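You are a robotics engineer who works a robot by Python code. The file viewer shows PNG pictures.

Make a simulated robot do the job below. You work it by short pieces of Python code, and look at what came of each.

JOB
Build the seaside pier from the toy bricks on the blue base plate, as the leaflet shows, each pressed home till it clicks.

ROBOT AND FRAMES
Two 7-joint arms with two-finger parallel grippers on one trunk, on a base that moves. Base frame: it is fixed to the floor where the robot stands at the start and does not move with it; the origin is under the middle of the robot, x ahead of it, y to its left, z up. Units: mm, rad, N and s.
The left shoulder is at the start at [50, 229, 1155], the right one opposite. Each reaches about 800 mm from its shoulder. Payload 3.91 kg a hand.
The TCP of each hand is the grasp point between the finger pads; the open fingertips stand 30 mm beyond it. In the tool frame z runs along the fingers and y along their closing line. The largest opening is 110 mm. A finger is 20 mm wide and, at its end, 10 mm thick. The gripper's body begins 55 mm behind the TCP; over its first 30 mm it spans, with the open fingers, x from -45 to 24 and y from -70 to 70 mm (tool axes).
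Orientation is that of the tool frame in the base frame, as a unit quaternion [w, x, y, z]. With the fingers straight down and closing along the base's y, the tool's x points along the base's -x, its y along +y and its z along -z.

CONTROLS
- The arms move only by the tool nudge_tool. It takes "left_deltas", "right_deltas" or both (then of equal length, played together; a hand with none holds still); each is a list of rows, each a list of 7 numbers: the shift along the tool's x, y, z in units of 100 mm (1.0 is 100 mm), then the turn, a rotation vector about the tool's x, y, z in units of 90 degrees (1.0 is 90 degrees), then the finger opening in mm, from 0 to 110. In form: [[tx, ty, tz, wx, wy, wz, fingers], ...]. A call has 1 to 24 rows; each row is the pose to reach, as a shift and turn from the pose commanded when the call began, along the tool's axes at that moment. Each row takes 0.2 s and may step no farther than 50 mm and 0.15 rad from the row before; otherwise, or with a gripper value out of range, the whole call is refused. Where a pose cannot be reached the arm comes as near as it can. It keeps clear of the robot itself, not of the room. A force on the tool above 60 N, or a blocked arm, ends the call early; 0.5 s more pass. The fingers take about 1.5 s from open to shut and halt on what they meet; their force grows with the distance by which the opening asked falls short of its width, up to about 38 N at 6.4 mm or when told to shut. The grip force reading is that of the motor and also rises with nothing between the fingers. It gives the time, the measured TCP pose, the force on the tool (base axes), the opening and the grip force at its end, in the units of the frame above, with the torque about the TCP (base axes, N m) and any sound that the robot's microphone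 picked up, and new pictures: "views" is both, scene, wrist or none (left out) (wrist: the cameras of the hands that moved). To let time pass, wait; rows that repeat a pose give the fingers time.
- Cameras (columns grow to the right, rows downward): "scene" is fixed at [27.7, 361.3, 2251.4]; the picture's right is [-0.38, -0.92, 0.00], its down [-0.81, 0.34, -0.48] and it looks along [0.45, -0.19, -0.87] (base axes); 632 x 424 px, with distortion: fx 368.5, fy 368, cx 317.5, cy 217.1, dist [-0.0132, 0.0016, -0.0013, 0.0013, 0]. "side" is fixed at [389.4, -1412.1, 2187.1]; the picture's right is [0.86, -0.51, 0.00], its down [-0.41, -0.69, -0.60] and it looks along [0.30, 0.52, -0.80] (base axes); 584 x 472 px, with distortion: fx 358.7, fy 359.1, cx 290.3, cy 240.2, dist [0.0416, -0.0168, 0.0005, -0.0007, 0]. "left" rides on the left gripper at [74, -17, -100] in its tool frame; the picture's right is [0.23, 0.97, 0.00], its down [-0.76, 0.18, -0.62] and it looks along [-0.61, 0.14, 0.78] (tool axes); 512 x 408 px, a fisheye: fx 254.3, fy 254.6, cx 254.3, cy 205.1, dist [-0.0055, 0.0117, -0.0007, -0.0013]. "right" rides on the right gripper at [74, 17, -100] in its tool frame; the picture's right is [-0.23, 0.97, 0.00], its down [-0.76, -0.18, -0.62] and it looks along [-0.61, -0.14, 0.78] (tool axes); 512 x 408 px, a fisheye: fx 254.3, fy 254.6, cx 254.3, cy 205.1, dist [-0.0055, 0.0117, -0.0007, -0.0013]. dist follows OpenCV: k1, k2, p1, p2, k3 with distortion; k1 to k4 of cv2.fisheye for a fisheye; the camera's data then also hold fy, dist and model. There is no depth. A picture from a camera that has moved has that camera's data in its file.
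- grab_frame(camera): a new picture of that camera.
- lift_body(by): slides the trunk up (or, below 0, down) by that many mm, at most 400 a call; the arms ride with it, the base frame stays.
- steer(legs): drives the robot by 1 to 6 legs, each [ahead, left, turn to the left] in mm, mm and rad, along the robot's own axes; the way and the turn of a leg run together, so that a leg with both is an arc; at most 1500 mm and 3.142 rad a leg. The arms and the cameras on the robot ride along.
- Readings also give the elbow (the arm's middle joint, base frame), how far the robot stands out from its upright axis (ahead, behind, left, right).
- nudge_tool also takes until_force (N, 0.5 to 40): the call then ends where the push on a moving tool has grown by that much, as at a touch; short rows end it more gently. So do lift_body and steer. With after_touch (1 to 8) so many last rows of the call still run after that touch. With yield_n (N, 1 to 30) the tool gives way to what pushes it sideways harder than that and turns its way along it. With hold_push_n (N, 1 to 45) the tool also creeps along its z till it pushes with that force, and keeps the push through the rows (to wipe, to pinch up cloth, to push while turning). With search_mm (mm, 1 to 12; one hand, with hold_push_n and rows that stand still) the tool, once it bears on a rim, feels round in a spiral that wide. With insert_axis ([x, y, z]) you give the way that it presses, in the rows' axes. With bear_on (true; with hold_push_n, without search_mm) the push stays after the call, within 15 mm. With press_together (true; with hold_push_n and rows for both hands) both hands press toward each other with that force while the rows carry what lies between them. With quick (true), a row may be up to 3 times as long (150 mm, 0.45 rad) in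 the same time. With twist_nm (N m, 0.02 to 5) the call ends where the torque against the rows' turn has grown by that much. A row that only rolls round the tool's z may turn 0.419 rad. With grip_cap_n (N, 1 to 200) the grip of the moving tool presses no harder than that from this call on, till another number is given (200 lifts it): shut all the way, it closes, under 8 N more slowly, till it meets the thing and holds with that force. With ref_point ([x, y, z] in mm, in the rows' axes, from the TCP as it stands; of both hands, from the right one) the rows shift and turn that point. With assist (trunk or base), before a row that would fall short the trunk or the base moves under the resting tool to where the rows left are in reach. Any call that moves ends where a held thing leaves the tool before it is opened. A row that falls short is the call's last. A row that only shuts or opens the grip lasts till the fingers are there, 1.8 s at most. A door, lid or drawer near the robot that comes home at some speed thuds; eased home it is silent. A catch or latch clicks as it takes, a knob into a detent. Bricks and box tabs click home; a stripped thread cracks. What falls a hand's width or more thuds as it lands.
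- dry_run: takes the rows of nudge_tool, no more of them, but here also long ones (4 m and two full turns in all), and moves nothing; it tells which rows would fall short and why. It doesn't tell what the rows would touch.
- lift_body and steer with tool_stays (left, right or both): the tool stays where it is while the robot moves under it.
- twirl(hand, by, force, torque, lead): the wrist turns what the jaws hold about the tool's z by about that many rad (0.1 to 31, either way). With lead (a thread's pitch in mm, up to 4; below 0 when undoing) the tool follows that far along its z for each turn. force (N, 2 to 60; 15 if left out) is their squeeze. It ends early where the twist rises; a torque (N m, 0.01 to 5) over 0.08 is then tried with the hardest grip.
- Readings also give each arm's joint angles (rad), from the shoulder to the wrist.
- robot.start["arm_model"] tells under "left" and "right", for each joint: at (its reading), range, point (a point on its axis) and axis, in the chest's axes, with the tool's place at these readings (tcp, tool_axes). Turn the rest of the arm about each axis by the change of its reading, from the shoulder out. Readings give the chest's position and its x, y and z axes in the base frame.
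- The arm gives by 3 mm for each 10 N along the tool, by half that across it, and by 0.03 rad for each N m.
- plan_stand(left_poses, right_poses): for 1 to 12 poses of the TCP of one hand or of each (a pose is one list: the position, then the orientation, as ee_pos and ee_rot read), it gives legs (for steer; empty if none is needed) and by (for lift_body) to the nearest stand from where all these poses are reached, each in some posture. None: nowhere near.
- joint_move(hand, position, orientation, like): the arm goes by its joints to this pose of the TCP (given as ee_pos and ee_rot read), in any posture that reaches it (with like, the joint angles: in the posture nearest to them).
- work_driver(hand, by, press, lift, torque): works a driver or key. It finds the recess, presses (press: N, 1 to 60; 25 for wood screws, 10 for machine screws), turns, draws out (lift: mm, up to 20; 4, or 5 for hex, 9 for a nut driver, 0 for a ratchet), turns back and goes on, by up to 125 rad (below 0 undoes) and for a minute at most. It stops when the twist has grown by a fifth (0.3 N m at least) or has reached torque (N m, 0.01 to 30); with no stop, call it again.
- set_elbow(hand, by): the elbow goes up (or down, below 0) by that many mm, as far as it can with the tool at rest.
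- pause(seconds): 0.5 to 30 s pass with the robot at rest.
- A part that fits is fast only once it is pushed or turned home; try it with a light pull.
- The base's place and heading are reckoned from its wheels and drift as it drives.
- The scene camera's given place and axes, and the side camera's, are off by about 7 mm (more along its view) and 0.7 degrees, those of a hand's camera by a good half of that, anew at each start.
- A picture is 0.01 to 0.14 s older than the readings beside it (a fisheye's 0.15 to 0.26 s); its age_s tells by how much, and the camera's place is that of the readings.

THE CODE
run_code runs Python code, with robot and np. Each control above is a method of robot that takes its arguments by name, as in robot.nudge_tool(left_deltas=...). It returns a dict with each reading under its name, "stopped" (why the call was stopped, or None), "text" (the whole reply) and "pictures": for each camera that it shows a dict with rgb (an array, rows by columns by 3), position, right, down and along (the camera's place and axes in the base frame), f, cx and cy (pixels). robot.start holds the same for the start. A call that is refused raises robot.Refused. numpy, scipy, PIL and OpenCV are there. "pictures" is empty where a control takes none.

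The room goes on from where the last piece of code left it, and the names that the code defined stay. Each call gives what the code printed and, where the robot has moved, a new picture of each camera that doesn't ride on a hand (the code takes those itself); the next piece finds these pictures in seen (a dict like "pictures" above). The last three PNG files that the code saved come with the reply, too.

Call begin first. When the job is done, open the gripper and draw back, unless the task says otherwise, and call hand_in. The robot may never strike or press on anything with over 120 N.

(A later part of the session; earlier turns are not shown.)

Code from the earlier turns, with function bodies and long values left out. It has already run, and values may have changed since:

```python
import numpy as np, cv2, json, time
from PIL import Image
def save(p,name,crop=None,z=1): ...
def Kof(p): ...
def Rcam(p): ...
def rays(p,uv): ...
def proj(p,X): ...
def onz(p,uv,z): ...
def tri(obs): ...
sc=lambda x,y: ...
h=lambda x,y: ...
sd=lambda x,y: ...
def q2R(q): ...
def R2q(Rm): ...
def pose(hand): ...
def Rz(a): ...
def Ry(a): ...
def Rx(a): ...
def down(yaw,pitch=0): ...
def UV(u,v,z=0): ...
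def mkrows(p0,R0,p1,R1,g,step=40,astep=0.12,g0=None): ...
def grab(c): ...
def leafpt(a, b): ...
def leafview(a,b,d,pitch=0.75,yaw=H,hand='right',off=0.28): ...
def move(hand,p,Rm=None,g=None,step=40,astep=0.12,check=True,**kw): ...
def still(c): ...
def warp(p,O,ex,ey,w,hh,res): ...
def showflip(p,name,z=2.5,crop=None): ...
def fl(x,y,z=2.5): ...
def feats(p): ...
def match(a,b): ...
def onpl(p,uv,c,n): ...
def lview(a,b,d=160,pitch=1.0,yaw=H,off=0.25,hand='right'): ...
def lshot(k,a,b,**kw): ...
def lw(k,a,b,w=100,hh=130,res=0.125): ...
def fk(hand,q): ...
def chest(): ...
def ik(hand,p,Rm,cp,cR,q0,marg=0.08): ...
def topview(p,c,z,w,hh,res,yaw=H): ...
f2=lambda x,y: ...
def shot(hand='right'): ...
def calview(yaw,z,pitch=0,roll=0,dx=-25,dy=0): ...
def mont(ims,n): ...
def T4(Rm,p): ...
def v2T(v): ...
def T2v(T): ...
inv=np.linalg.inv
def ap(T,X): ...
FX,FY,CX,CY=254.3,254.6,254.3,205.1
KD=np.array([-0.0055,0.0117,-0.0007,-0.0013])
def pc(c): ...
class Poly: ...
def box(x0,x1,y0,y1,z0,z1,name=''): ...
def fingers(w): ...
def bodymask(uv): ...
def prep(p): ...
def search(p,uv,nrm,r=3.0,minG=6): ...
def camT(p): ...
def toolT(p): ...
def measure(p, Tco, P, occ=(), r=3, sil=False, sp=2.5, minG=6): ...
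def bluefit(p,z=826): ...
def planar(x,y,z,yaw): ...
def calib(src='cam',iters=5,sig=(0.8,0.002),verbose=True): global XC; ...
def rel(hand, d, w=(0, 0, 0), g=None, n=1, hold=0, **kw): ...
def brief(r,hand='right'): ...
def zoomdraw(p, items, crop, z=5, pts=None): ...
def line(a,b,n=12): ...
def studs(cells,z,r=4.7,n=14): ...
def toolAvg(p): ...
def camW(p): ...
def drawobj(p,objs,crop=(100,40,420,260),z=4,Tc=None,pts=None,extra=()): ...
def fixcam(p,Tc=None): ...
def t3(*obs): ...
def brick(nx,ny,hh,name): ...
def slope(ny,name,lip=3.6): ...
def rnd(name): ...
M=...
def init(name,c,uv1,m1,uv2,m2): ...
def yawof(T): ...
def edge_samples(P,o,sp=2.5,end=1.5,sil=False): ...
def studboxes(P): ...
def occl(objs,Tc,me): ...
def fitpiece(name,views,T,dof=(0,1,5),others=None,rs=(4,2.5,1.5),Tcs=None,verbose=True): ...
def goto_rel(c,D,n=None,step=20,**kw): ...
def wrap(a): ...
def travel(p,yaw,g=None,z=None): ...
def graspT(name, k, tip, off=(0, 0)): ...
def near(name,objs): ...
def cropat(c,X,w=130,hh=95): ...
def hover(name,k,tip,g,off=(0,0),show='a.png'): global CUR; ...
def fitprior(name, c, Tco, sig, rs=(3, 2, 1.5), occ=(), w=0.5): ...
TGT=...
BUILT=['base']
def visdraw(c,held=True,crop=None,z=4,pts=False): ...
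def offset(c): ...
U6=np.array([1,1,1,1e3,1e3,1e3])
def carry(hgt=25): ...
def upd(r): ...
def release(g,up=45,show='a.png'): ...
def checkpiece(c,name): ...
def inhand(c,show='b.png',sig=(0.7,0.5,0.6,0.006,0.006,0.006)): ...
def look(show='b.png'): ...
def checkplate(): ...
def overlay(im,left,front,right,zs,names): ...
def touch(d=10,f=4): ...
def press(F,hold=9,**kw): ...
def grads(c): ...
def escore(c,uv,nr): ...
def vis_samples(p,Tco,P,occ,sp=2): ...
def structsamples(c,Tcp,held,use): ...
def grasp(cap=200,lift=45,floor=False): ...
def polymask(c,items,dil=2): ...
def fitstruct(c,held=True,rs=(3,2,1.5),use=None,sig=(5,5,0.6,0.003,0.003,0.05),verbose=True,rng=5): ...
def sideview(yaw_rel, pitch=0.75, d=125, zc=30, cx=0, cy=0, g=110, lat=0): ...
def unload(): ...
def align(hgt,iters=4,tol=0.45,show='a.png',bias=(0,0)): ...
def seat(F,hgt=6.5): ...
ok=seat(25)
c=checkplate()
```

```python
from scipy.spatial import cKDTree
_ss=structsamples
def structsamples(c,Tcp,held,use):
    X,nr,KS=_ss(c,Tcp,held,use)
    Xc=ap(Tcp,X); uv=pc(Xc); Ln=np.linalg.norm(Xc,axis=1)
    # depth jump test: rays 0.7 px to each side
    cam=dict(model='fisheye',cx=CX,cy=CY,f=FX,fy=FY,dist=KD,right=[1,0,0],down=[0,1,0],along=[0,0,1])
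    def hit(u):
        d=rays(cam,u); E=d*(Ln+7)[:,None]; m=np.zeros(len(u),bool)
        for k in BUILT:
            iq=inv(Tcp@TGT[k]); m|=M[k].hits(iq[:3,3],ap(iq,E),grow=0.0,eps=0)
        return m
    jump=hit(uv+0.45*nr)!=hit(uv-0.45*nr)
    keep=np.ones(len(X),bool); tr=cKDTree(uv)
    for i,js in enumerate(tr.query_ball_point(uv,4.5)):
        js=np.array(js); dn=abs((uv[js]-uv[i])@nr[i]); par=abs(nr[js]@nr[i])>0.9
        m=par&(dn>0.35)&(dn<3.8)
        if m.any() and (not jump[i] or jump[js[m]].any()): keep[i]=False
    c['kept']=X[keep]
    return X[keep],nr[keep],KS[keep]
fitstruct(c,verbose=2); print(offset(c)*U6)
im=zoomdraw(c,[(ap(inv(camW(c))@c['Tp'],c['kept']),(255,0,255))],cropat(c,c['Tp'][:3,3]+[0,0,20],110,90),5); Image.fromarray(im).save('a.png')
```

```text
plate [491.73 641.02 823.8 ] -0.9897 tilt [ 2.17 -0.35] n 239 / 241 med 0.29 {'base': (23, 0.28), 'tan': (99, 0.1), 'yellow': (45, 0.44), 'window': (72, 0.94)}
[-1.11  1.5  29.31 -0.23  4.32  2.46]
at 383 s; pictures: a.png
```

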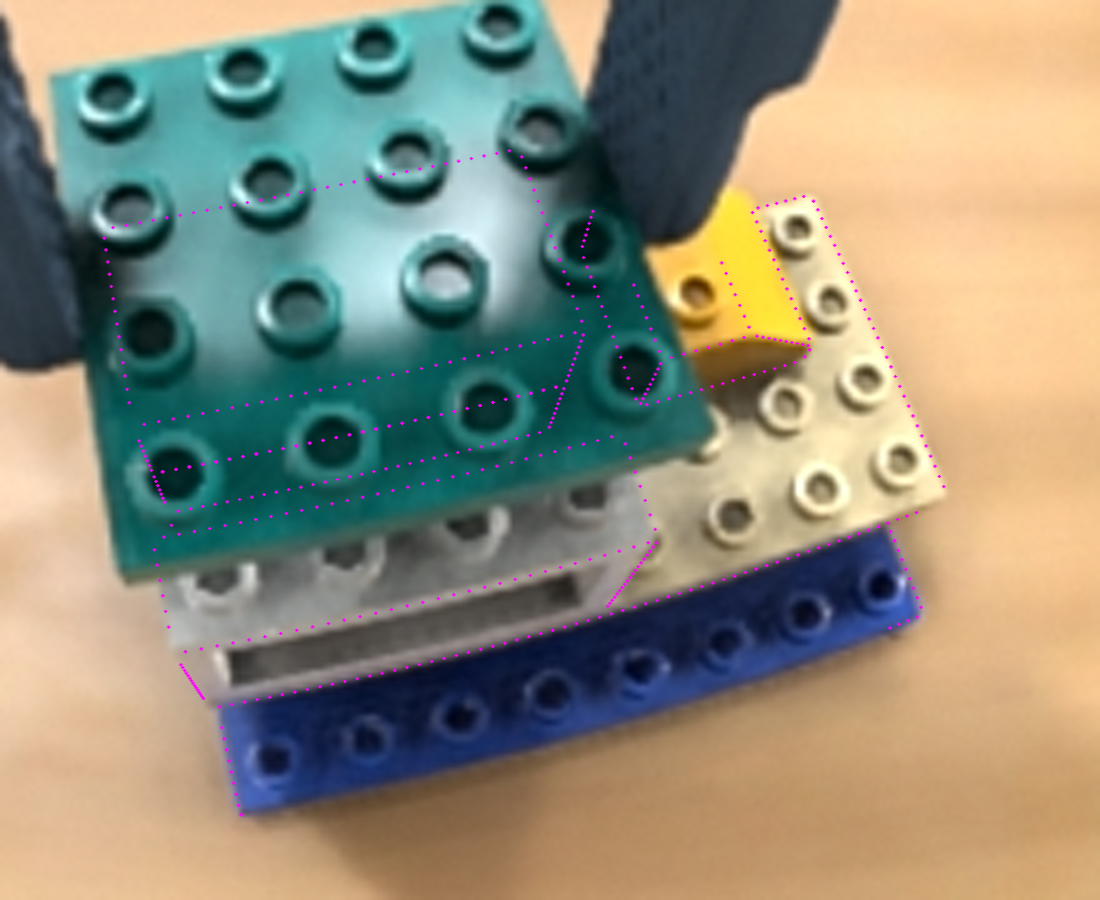

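```python
rel('right',[-55,0,0],n=4)
c=shot(); fitstruct(c,verbose=2)
Image.fromarray(visdraw(c,crop=cropat(c,c['Tp'][:3,3]+[0,0,40],110,80),z=5)).save('a.png')
def topfit(c,name):
    Tcp=inv(camW(c))@c['Tp']; T=Tcp@TGT[name]; P=M[name]
    occ=[(M[j],Tcp@TGT[j],0.0) for j in BUILT if j!=name]+[(b,T,0.3) for b in studboxes(P)]
    X,uv,nr,ID=measure(c,T,P,occ,r=2.5,sp=1.5)
    for k in np.unique(ID):
        m=ID==k
        if X[m,2].min()>P.h-0.1 and m.sum()>3:
            Y=onz(fixcam(c,inv(Tcp)),uv[m],TGT[name][2,3]+P.h)-ap(TGT[name],X[m]); d=P.V[P.E[k][0]]-P.V[P.E[k][1]]; ax=int(abs(d[0])>abs(d[1]))
            print('  ',name,'edge at',ap(TGT[name],X[m]).mean(0)[:2].round(),'xy'[ax],'off %.2f'%np.median(Y[:,ax]),m.sum())
topfit(c,'window');topfit(c,'white');topfit(c,'tan')
```

```text
plate [492.93 641.34 824.1 ] -0.9961 tilt [-2.11 -0.43] n 362 / 362 med 0.20 {'base': (76, 0.23), 'tan': (73, 0.17), 'teal': (15, 1.01), 'yellow': (83, 0.27), 'window': (67, 0.13), 'white': (48, 0.23)}
   window edge at [-64. -23.] x off -0.04 9
   window edge at [-28. -32.] y off -0.06 36
   window edge at [-32. -16.] y off 0.07 42
   window edge at [ -0. -24.] x off 0.14 10
   white edge at [-64.  16.] x off -0.16 21
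   white edge at [-32.   0.] y off -0.22 42
   white edge at [-32.  32.] y off 0.33 42
   white edge at [-0. 16.] x off 0.02 21
   tan edge at [-64.  -8.] x off 0.10 11
   tan edge at [ 37. -32.] y off -0.15 35
   tan edge at [43. 32.] y off 0.01 12
   tan edge at [64.  0.] x off -0.00 42
at 384 s; pictures: scene, side, a.png
```

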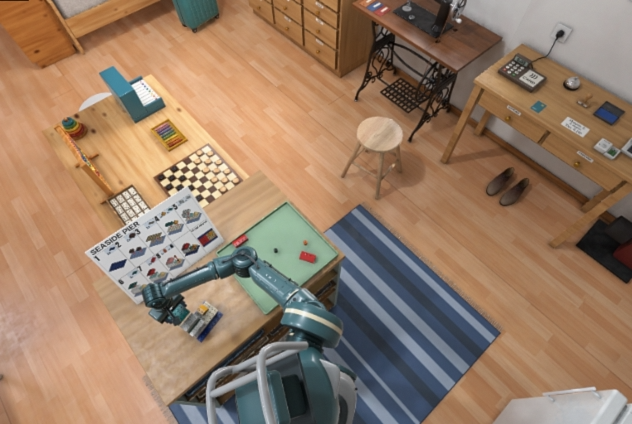

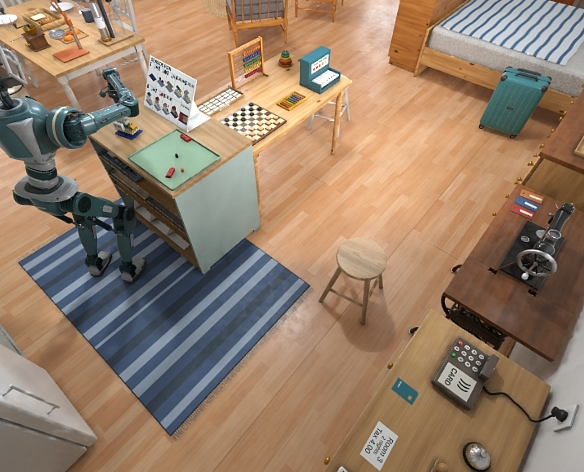

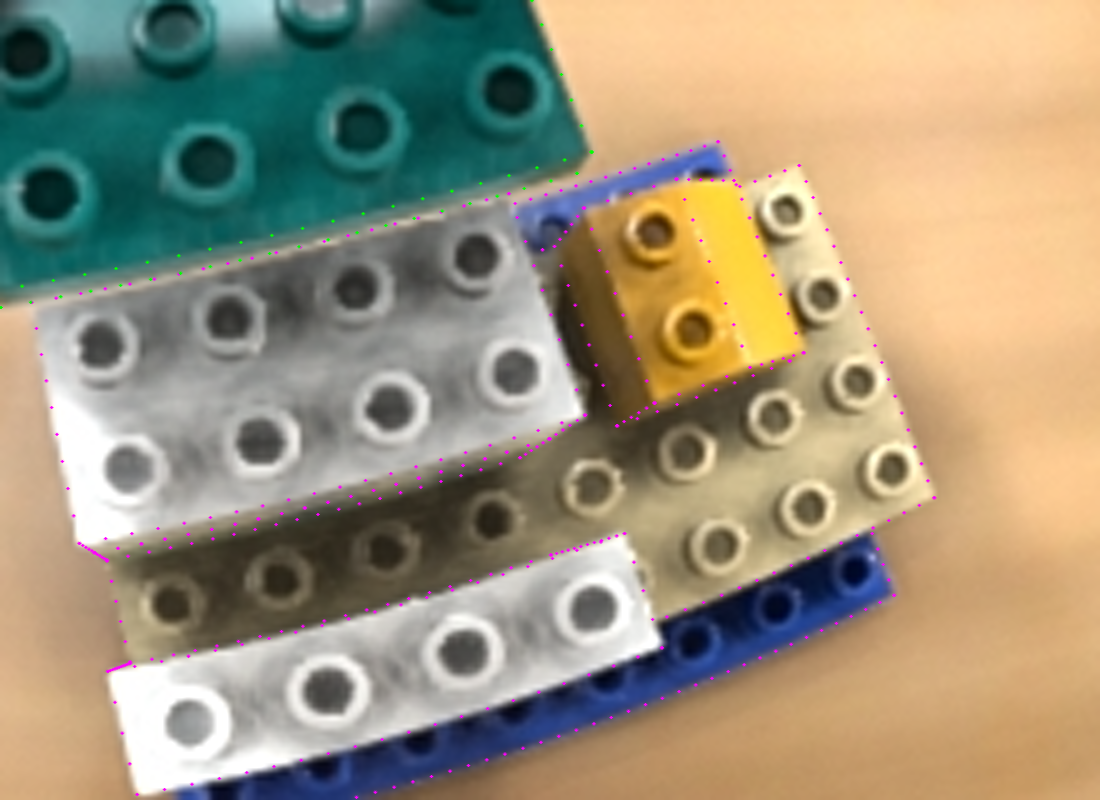

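```python
inhand(c,None)
goto_rel(c,c['Tp']@TGT['tealp']@planar(0,0,30,0)@inv(CUR['Tto']),step=15)
ok=seat(32); print(ok)
```

```text
in hand vs nominal [ 0.3  -0.71 -2.11  0.26  0.32  0.56] n 161 med 0.18
 in hand vs nominal [ 0.31 -0.83 -1.96 -1.74  1.06  0.38] n 160 med 0.14
 plate [492.5  641.78 824.04] -0.9855 tilt [ 1.3  -0.87] n 229 / 231 med 0.39 
 offset [ -0.8    0.21  30.89  -4.47   2.99 -10.9 ]
 in hand vs nominal [ 0.3  -0.85 -1.92 -0.89  0.59  1.35] n 160 med 0.14
 plate [491.92 641.35 824.14] -0.9941 tilt [-3.58  0.95] n 292 / 295 med 0.22 
 offset [-0.54 -0.26  6.34  1.73  2.35  5.96]
 in hand vs nominal [ 0.3  -0.87 -1.9  -0.67  0.65  1.23] n 155 med 0.14
 plate [491.99 641.44 824.04] -0.9931 tilt [-3.6   1.18] n 292 / 295 med 0.22 
 offset [-0.46 -0.27  6.55  1.99  2.2   4.8 ]
 in hand vs nominal [ 0.29 -0.88 -1.89 -0.95  0.6   1.86] n 161 med 0.14
 plate [493.22 641.29 824.07] -0.9932 tilt [-3.75  0.65] n 290 / 294 med 0.21 
 offset [0.53 0.32 6.45 1.39 2.86 6.14]
 in hand vs nominal [ 0.3  -0.9  -1.88 -0.79  0.86  1.43] n 157 med 0.12
 plate [492.02 641.08 824.12] -0.9931 tilt [-3.71  0.12] n 287 / 293 med 0.21 
 offset [-0.52 -0.3   6.39  6.99 -4.76 -2.78]
 touch True [478.1, 670.6, 923.5] [0.6, 0.1, 0.4] None
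 in hand vs nominal [ 0.27 -1.11 -1.71  0.22  1.25  1.56] n 161 med 0.27
 plate [492.26 641.13 823.8 ] -0.9963 tilt [-1.34  1.08] n 268 / 278 med 0.19 
 offset [-0.2  -0.2   3.59  4.5  -4.46  1.24]
 press 32 pos [476.8, 670.2, 922.8] force [0.0, -2.7, 31.3] torque [-0.18, 0.06, 0.01] grip 62.6 HEARD: None stopped None
 in hand vs nominal [ 0.24 -1.54 -1.47  4.13  1.38  3.75] n 163 med 0.20
 plate [491.74 640.92 824.26] -0.9965 tilt [-0.32  0.05] n 258 / 261 med 0.20 
 offset [-0.35 -0.37  2.58  7.33  0.74  3.14]
False
at 395 s; pictures: scene, side, b.png
```

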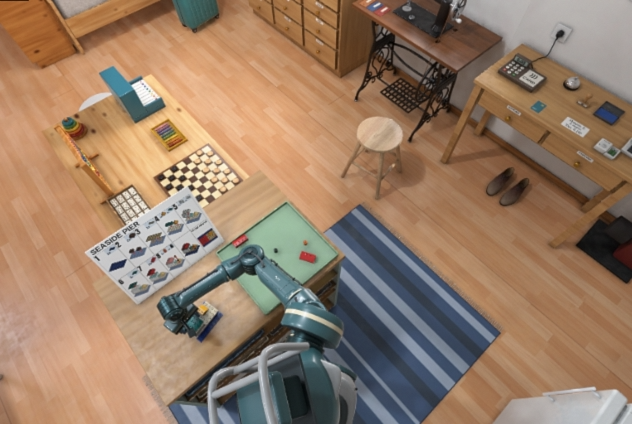

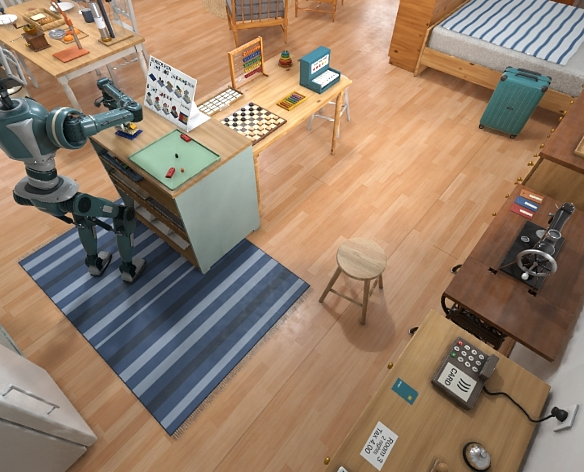

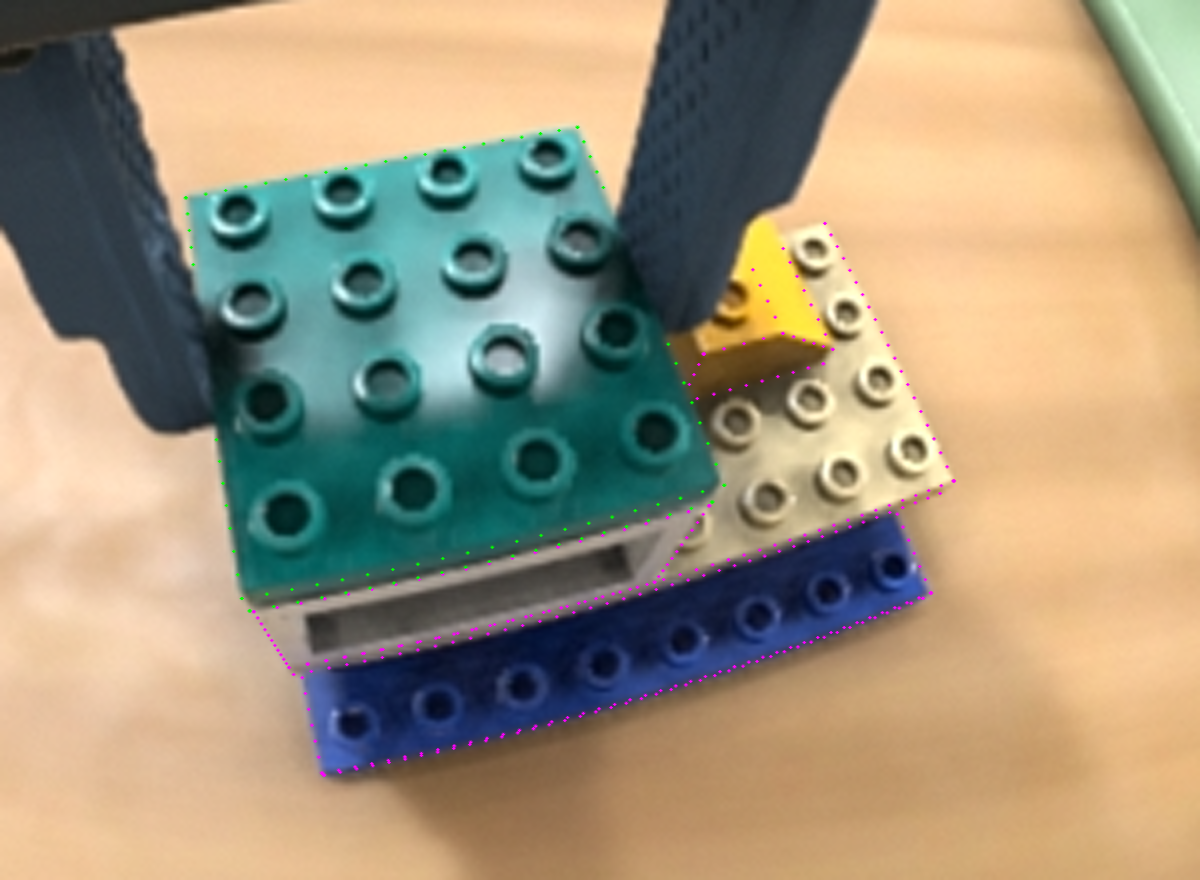

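```python
r=press(42,hold=9); o=look()
```

```text
press 42 pos [476.4, 670.8, 920.8] force [-0.1, -6.6, 42.0] torque [-0.27, 0.02, -0.01] grip 62.6 HEARD: click stopped None
 in hand vs nominal [ 0.34 -0.72 -1.91 -7.9  -0.    0.02] n 163 med 0.15
 plate [491.53 641.31 824.64] -0.9976 tilt [-0.96 -0.63] n 256 / 260 med 0.20 
 offset [-0.15  0.45 -0.55  0.19  0.79 -0.52]
at 398 s; pictures: scene, side, b.png
```

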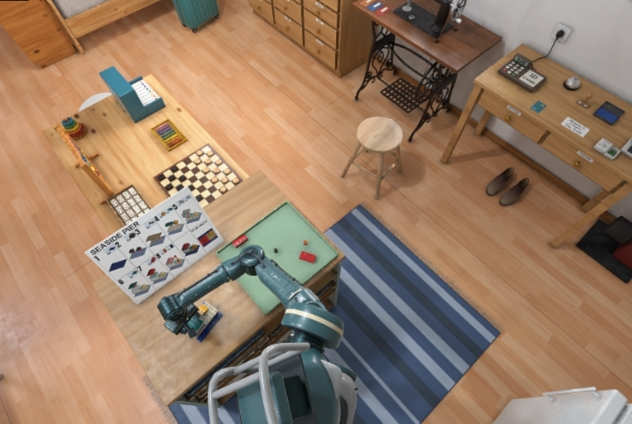

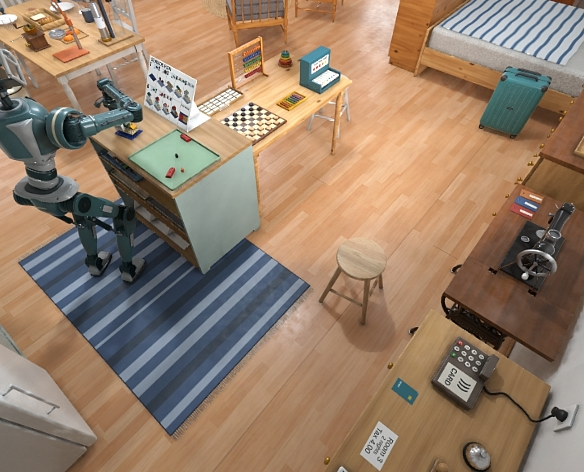

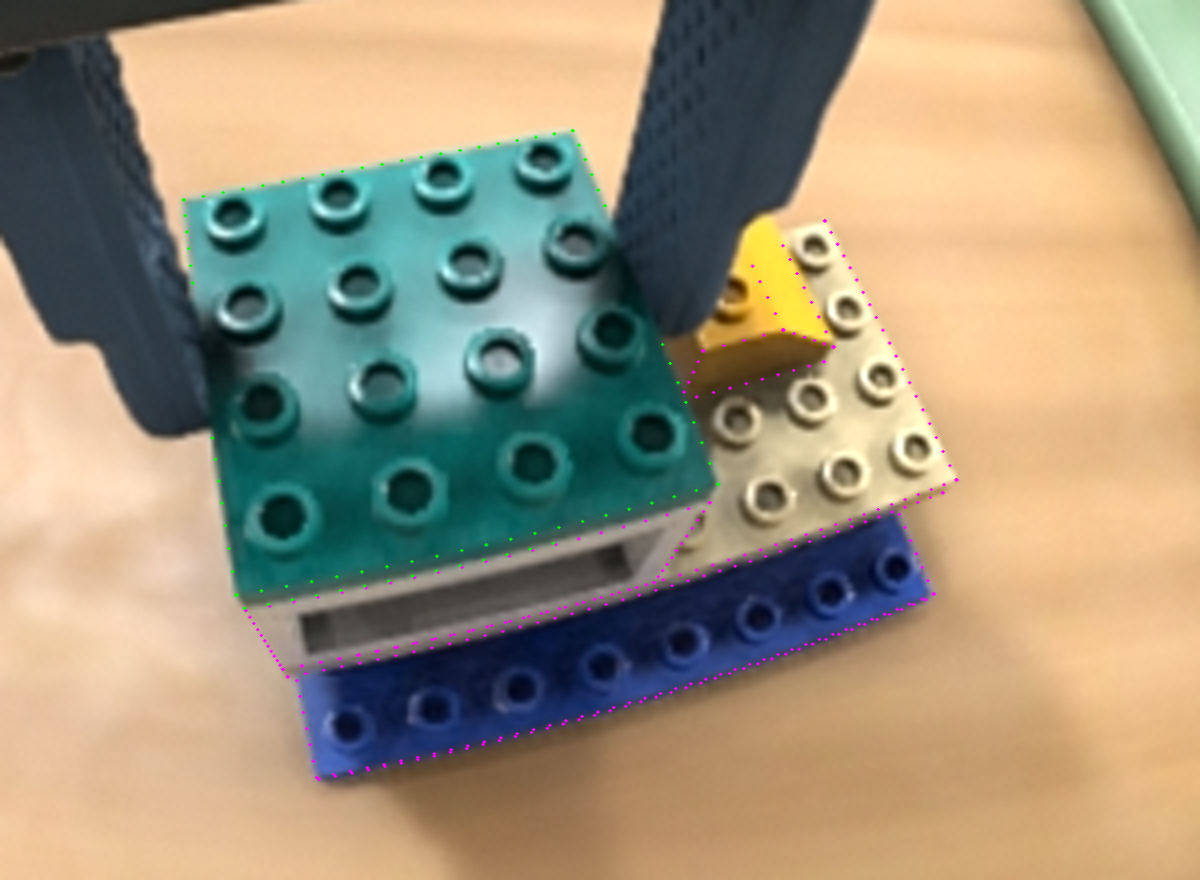

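```python
release(76,up=45,show='c.png')
SAFE=1010
TGT['red2']=planar(-48,0,70.4,np.pi); TGT['red1']=planar(-16,0,70.4,0)
hover('red2',0,4,78,off=(-1.5,0))
```

```text
force [0.59, 1.01, 2.89]
{'time_s': 402.3, 'ee_pos': [477.0, 670.1, 918.2], 'contact_force': [0.5, -0.3, -0.7], 'mean force': [0.2, 0.02, 1.02], 'torque': [0.01, 0.0, -0.01], 'grip_width': 76.8, 'grasp_force': 0.0}
 plate [491.77 641.85 824.45] -0.9991 tilt [-1.89 -2.14] n 356 / 361 med 0.21 {'base': (52, 0.4), 'tan': (93, 0.23), 'yellow': (84, 0.23), 'window': (32, 0.2), 'tealp': (95, 0.14)}
  tealp vs its place [-0.08 -0.69  0.36 26.48 14.65  6.05] 214 0.2
red2 [575.24 168.42 822.8 ] 2.406 n 163 med 0.15
 err [-0.83 -0.86  9.11  1.54 -6.43  6.09]
red2 [576.   169.19 822.8 ] 2.407 n 170 med 0.17
 err [ 0.48  0.54  0.51  4.68  2.54 -4.33]
red2 [575.11 167.44 822.8 ] 2.408 n 168 med 0.2
 to grasp [-0.51 -0.22 29.77 -3.85  5.81  4.26] [1.278, 2.068, -1.705, 2.054, 1.517, -1.154, -1.616]
at 413 s; pictures: scene, side, c.png, a.png
```

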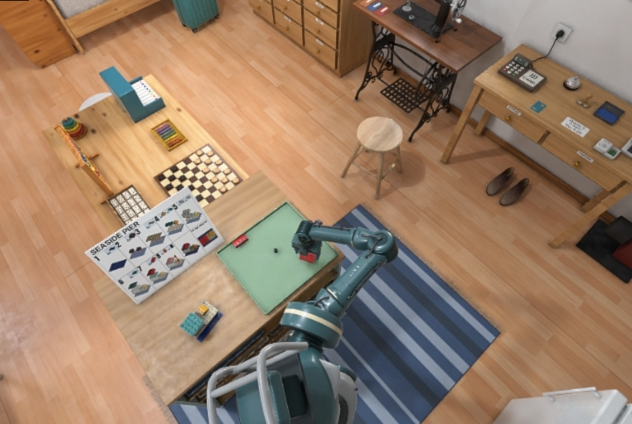

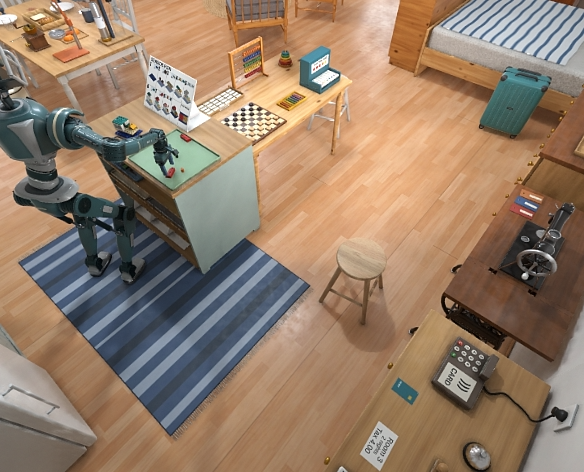

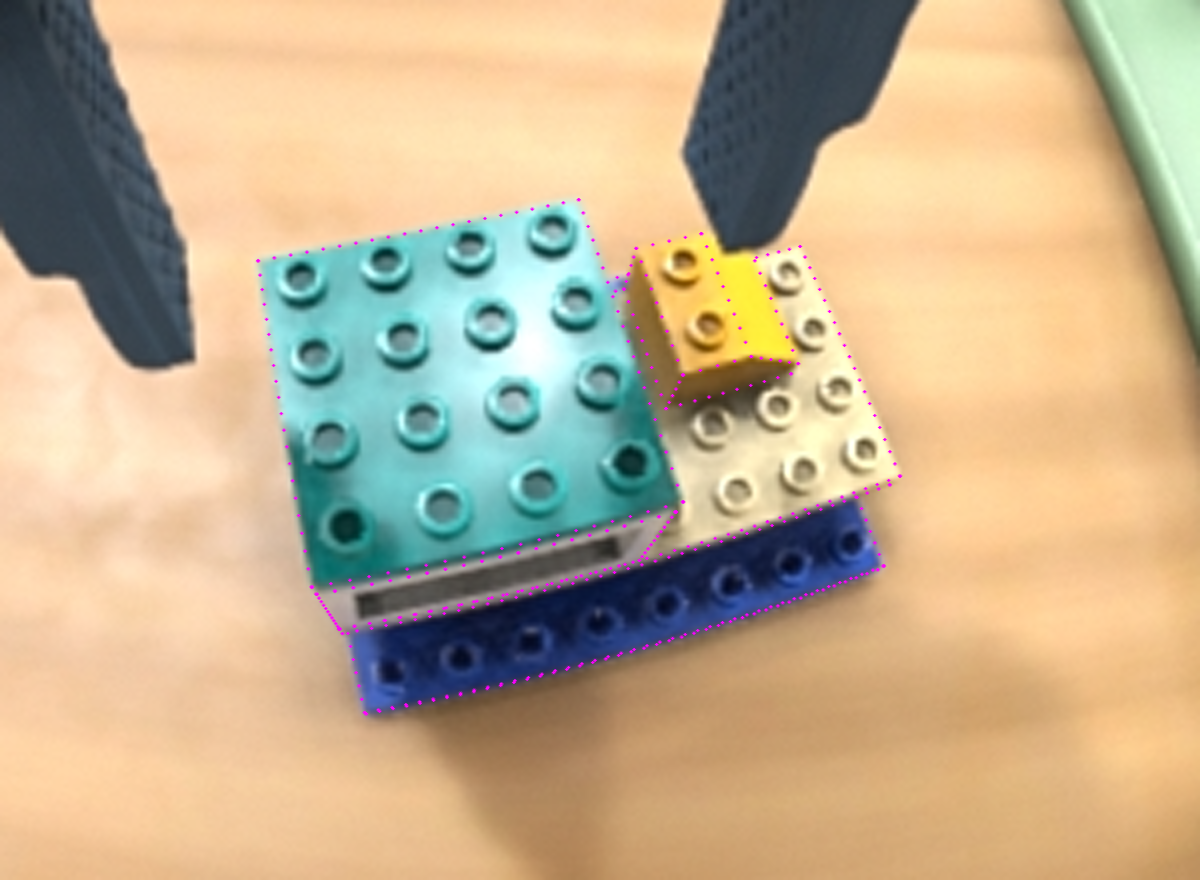

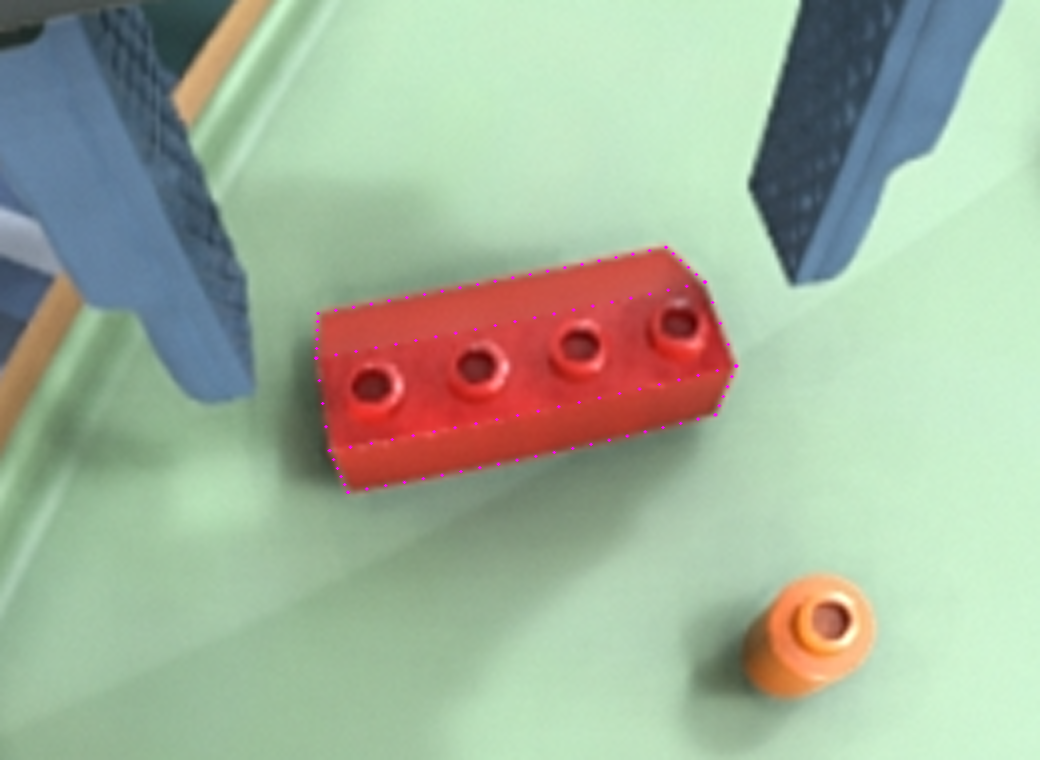

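```python
grasp()
carry(28); c=checkplate(); Image.fromarray(visdraw(c,crop=(110,0,410,230))).save('a.png'); print(c['q'])
```

```text
red2 [575.4  169.31 822.8 ] 2.41 n 175 med 0.27
 at grasp [ 0.18  0.4   0.42 -2.28 -2.92 -2.61]
 grip 62.9 38.0 [-0.5, -0.8, -1.2]
 grip 62.9 37.8 None
 in hand vs nominal [-0.34 -0.29 -0.28  1.65 -6.03 -1.92] n 192 med 0.17
yaw 2.1443832971185857
 plate [490.96 641.65 824.83] -1.0004 tilt [-3.15 -1.74] n 332 / 336 med 0.18 {'base': (99, 0.12), 'tan': (38, 0.23), 'teal': (14, 0.55), 'yellow': (61, 0.28), 'window': (45, 0.17), 'white': (18, 0.13), 'tealp': (57, 0.21)}
 moved [-0.27 -0.78  0.    0.    0.   -1.23]
[1.372, 0.452, -1.358, 1.546, 1.391, -1.689, -0.271]
at 426 s; pictures: scene, side, b.png, a.png
```

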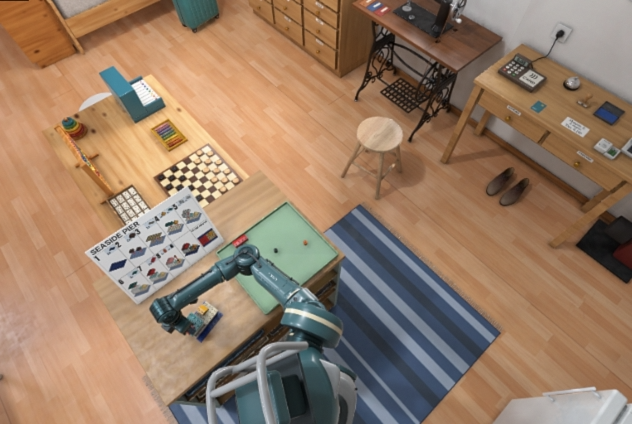

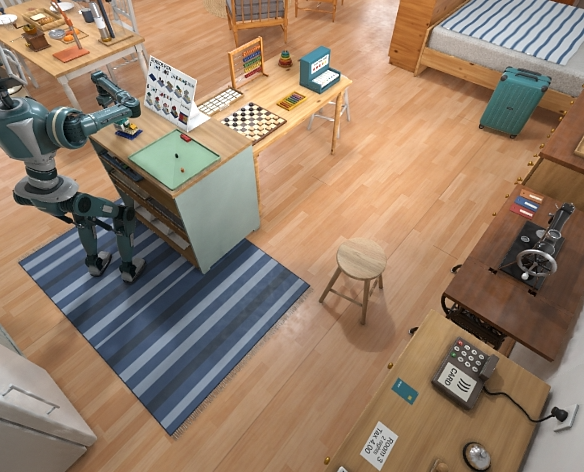

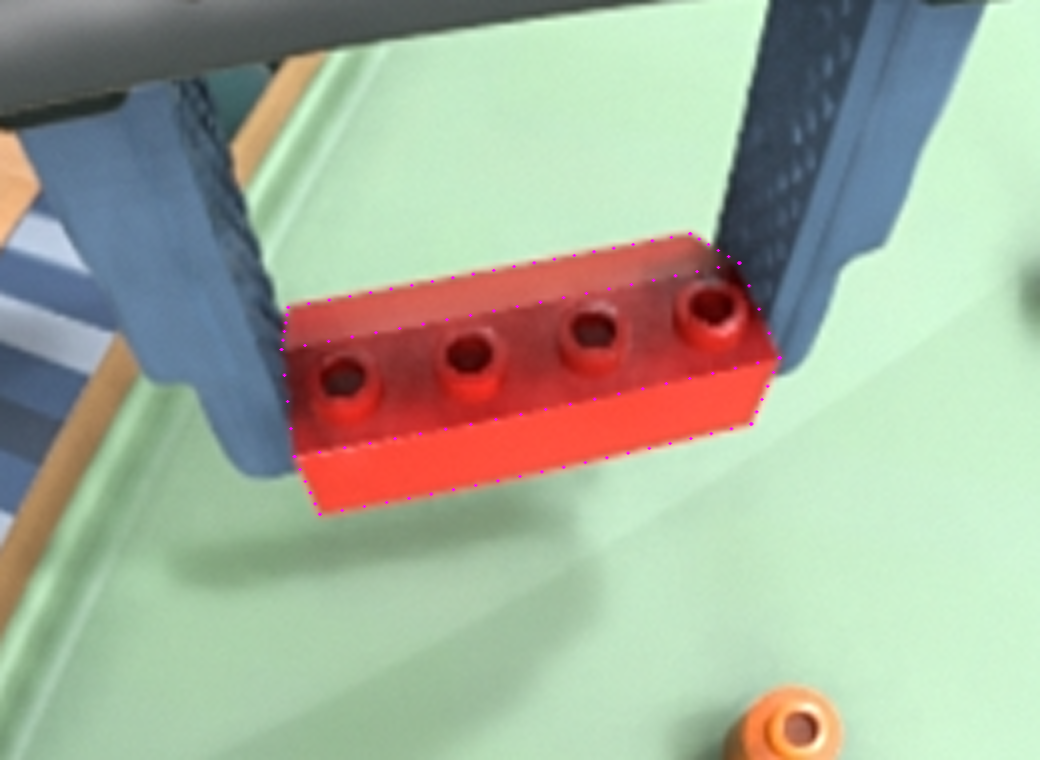

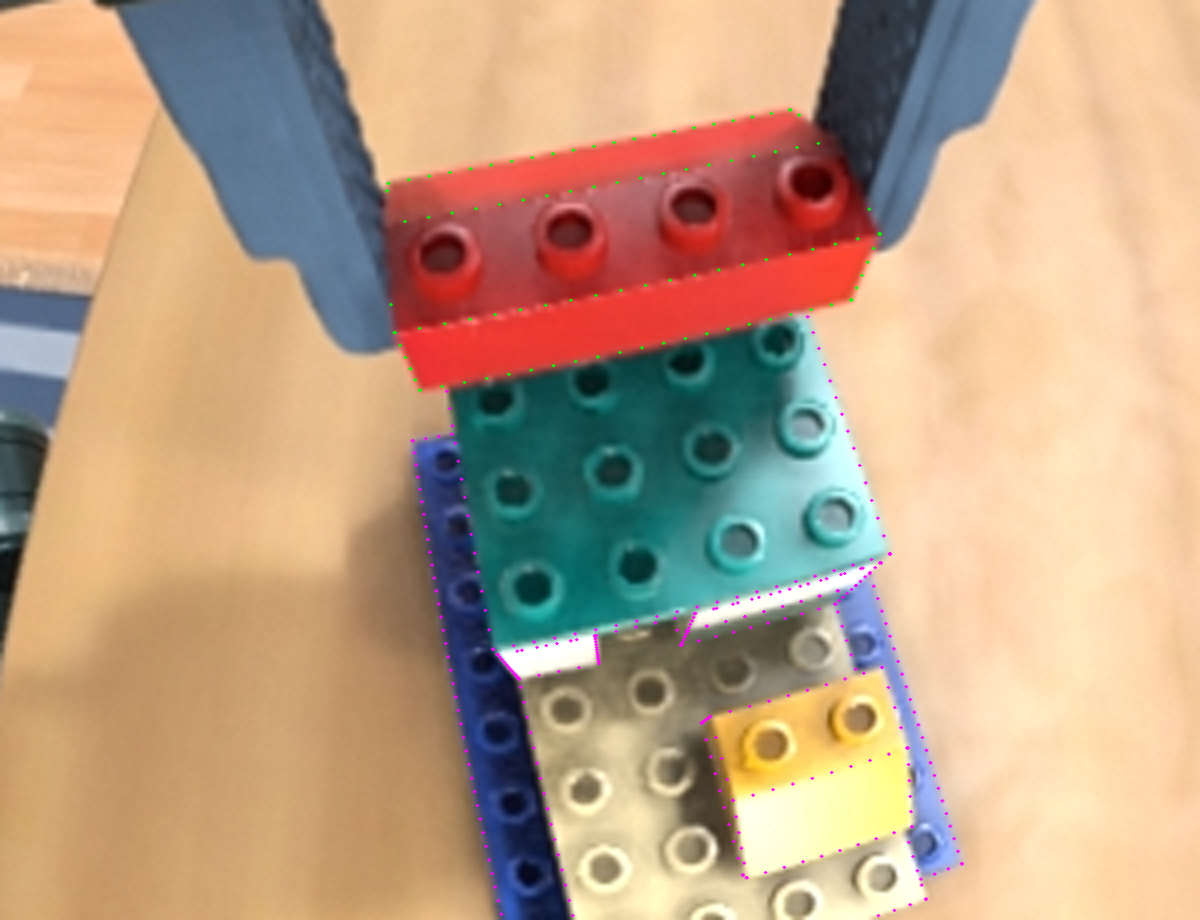

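```python
ok=seat(27); print(ok)
if ok: release(76,up=45,show='b.png')
```

```text
in hand vs nominal [-0.51 -0.27 -0.05  2.3  -4.27 -1.67] n 191 med 0.24
 plate [490.93 641.76 824.74] -0.9998 tilt [-3.29 -1.52] n 333 / 336 med 0.21 
 offset [ 1.29  1.37 28.07  1.06 -5.57  1.85]
 in hand vs nominal [-0.53 -0.26 -0.04  2.44 -2.99 -1.71] n 192 med 0.30
 plate [490.79 641.55 824.96] -1.0005 tilt [-3.24 -1.37] n 359 / 366 med 0.16 
 offset [-0.12 -0.61  5.81  0.68 -4.03  2.31]
 in hand vs nominal [-0.53 -0.26 -0.04  2.29 -2.97 -1.49] n 190 med 0.29
 plate [490.94 642.61 823.9 ] -0.9998 tilt [-3.58 -1.4 ] n 362 / 362 med 0.18 
 offset [ 0.64 -0.18  6.83  0.89 -4.55  1.91]
 in hand vs nominal [-0.53 -0.25 -0.05  2.21 -2.73 -1.59] n 191 med 0.30
 plate [490.28 641.28 824.55] -1.0008 tilt [-3.78 -1.23] n 356 / 359 med 0.17 
 offset [0.04 0.02 6.97 2.88 2.84 2.8 ]
 touch True [466.3, 680.5, 932.9] [-1.6, 0.5, 0.1] None
 in hand vs nominal [-0.53 -0.25 -0.04  2.15 -2.45 -1.54] n 191 med 0.32
 plate [491.39 640.86 824.59] -1.0 tilt [-4.67 -0.26] n 356 / 356 med 0.16 
 offset [ 0.33 -0.17  3.79  2.54  3.68  1.84]
 press 27 pos [466.2, 682.0, 929.2] force [-0.5, -4.9, 26.2] torque [-0.3, 0.15, 0.04] grip 62.9 HEARD: click stopped None
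 in hand vs nominal [-0.51 -0.26 -0.08  2.38 -2.88 -1.85] n 189 med 0.31
 plate [491.42 641.88 824.45] -1.0 tilt [-3.08 -1.53] n 350 / 351 med 0.18 
 offset [ 0.41 -0.17  0.43  1.26  1.47  1.83]
True
 force [0.28, -0.59, 1.79]
{'time_s': 438.9, 'ee_pos': [465.1, 681.7, 928.3], 'contact_force': [0.1, 0.1, -0.6], 'mean force': [0.35, 0.17, 0.41], 'torque': [0.0, 0.01, 0.0], 'grip_width': 76.9, 'grasp_force': 0.1}
 plate [491.62 643.6  825.18] -1.0007 tilt [-2.1  -2.64] n 485 / 498 med 0.26 {'base': (101, 0.21), 'tan': (45, 0.18), 'teal': (10, 0.64), 'yellow': (61, 0.25), 'window': (45, 0.3), 'white': (18, 0.25), 'tealp': (43, 0.21), 'red2': (162, 0.34)}
  red2 vs its place [ 0.25 -0.07 -0.25  4.45  5.35  1.44] 233 0.26
at 441 s; pictures: scene, side, b.png
```

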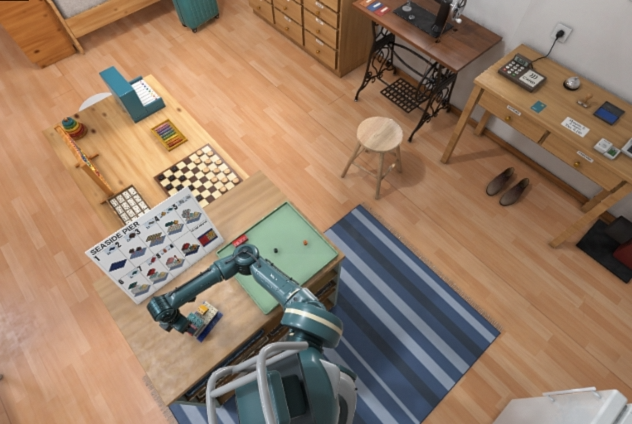

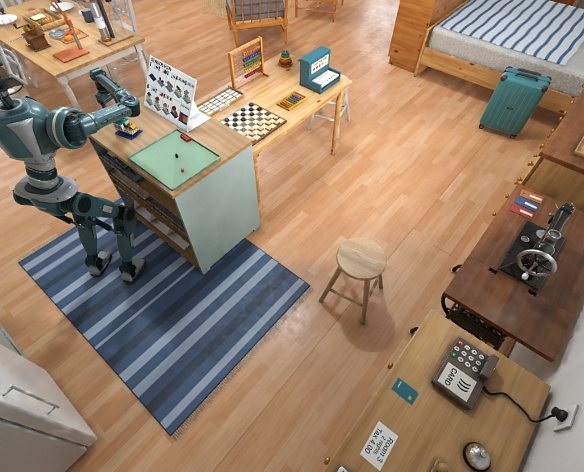

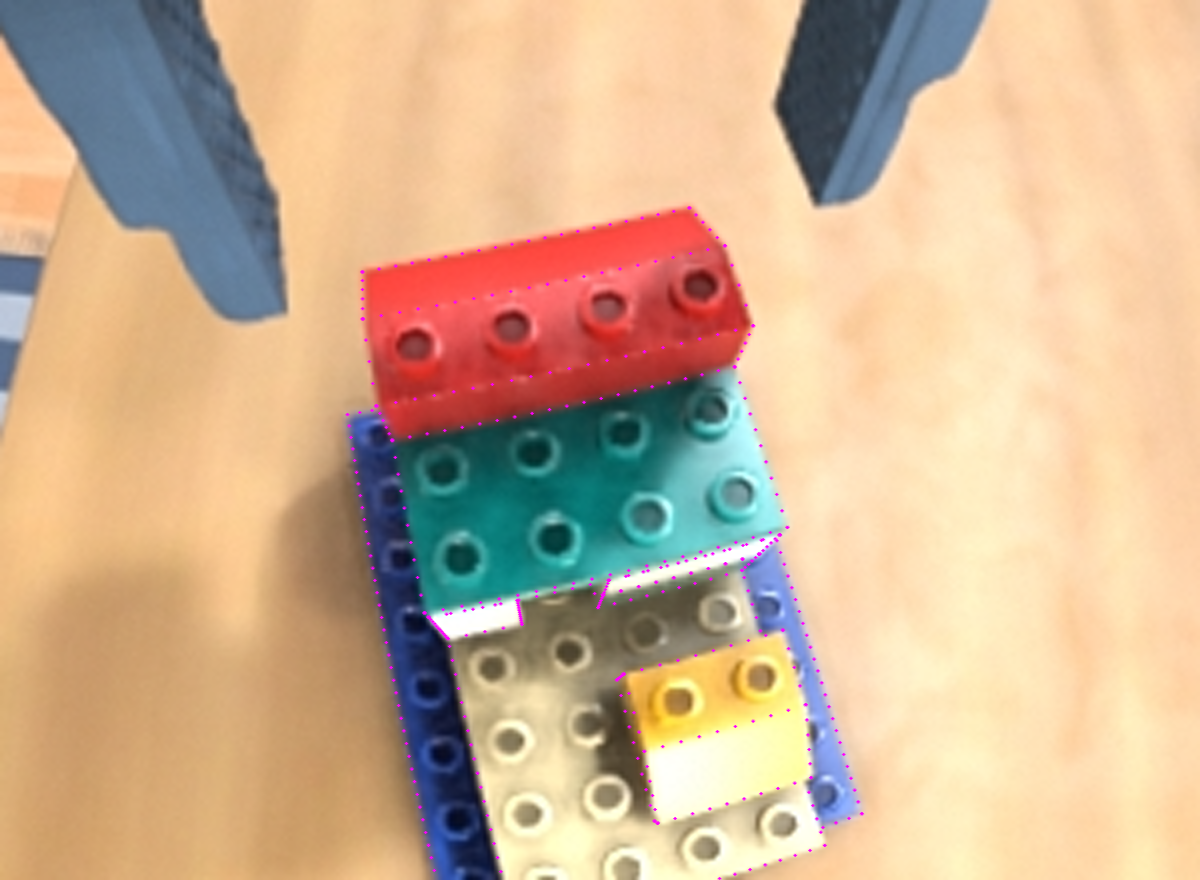

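```python
hover('red1',0,4,78,off=(-1.5,0))
```

```text
red1 [759.78 404.7  822.8 ] 0.278 n 175 med 0.27
 err [-0.76 -1.52 10.16  1.28 -5.01  3.48]
red1 [760.5  404.54 822.8 ] 0.279 n 173 med 0.28
 err [-0.35  0.39  0.61 -4.3   3.21  3.95]
red1 [761.32 405.1  822.8 ] 0.278 n 175 med 0.21
 to grasp [ 0.08 -0.57 30.87  1.63 -3.1  -4.75] [1.164, 1.089, -1.234, 1.161, 1.415, -1.475, 0.583]
at 450 s; pictures: scene, side, a.png
```

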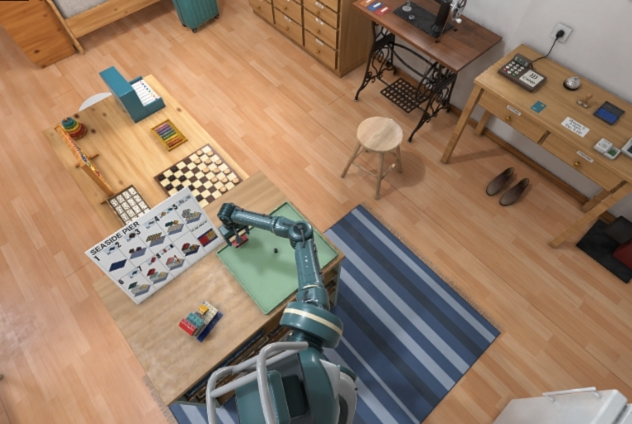

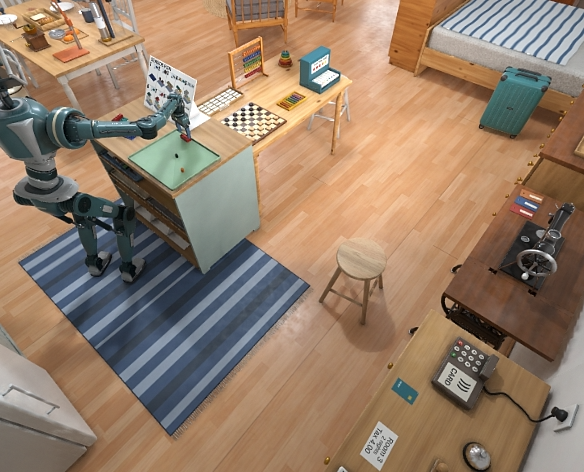

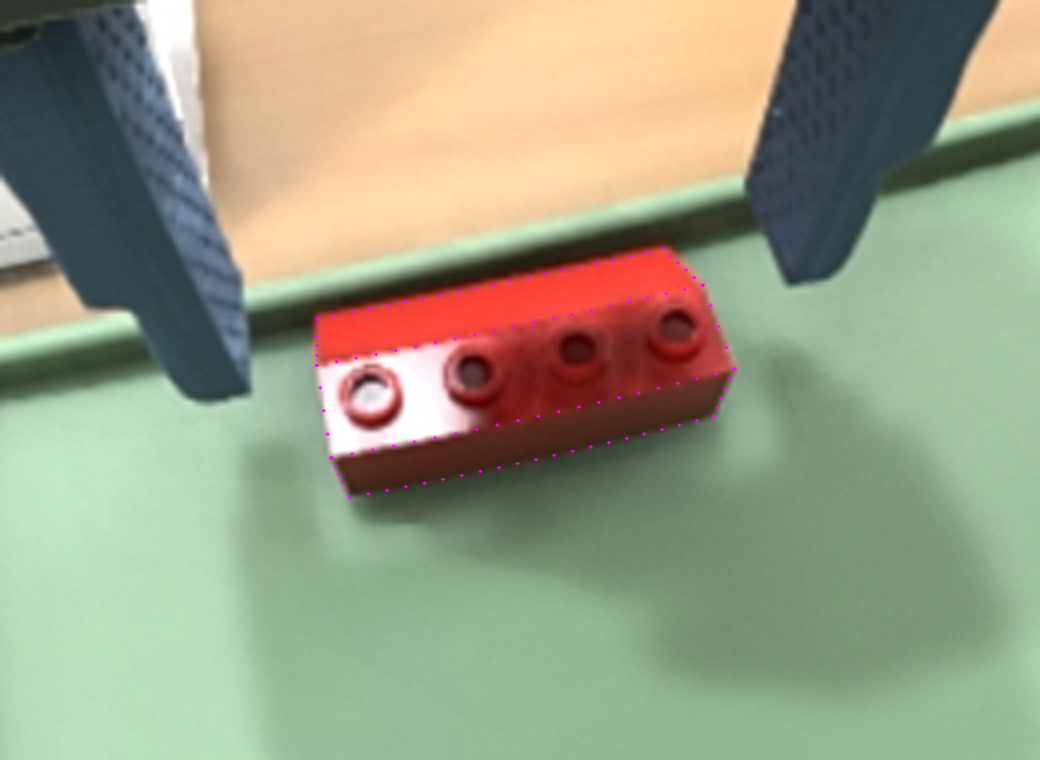

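```python
grasp()
carry(36); c=checkplate(); Image.fromarray(visdraw(c,crop=(110,0,410,230))).save('a.png'); print(c['q'])
```

```text
red1 [760.09 404.91 822.8 ] 0.28 n 175 med 0.36
 at grasp [ 0.6   0.43 -0.97 -2.73  2.77  1.06]
 grip 62.6 37.4 [0.7, 0.5, -0.4]
 grip 62.6 37.8 None
 in hand vs nominal [-0.61 -0.28  1.05  3.35 -4.25 -5.01] n 191 med 0.17
yaw -0.9956492755823675
 plate [491.46 640.77 824.63] -1.0015 tilt [-5.18  2.23] n 271 / 278 med 0.20 {'base': (54, 0.25), 'tan': (36, 0.16), 'teal': (16, 0.08), 'window': (41, 0.18), 'white': (18, 0.12), 'tealp': (13, 0.39), 'red2': (93, 0.2)}
 moved [ 2.3  -1.66  0.    0.    0.   -0.82]
[1.286, 0.52, -1.239, 1.607, 1.326, -1.763, 2.827]
at 461 s; pictures: scene, side, b.png, a.png
```

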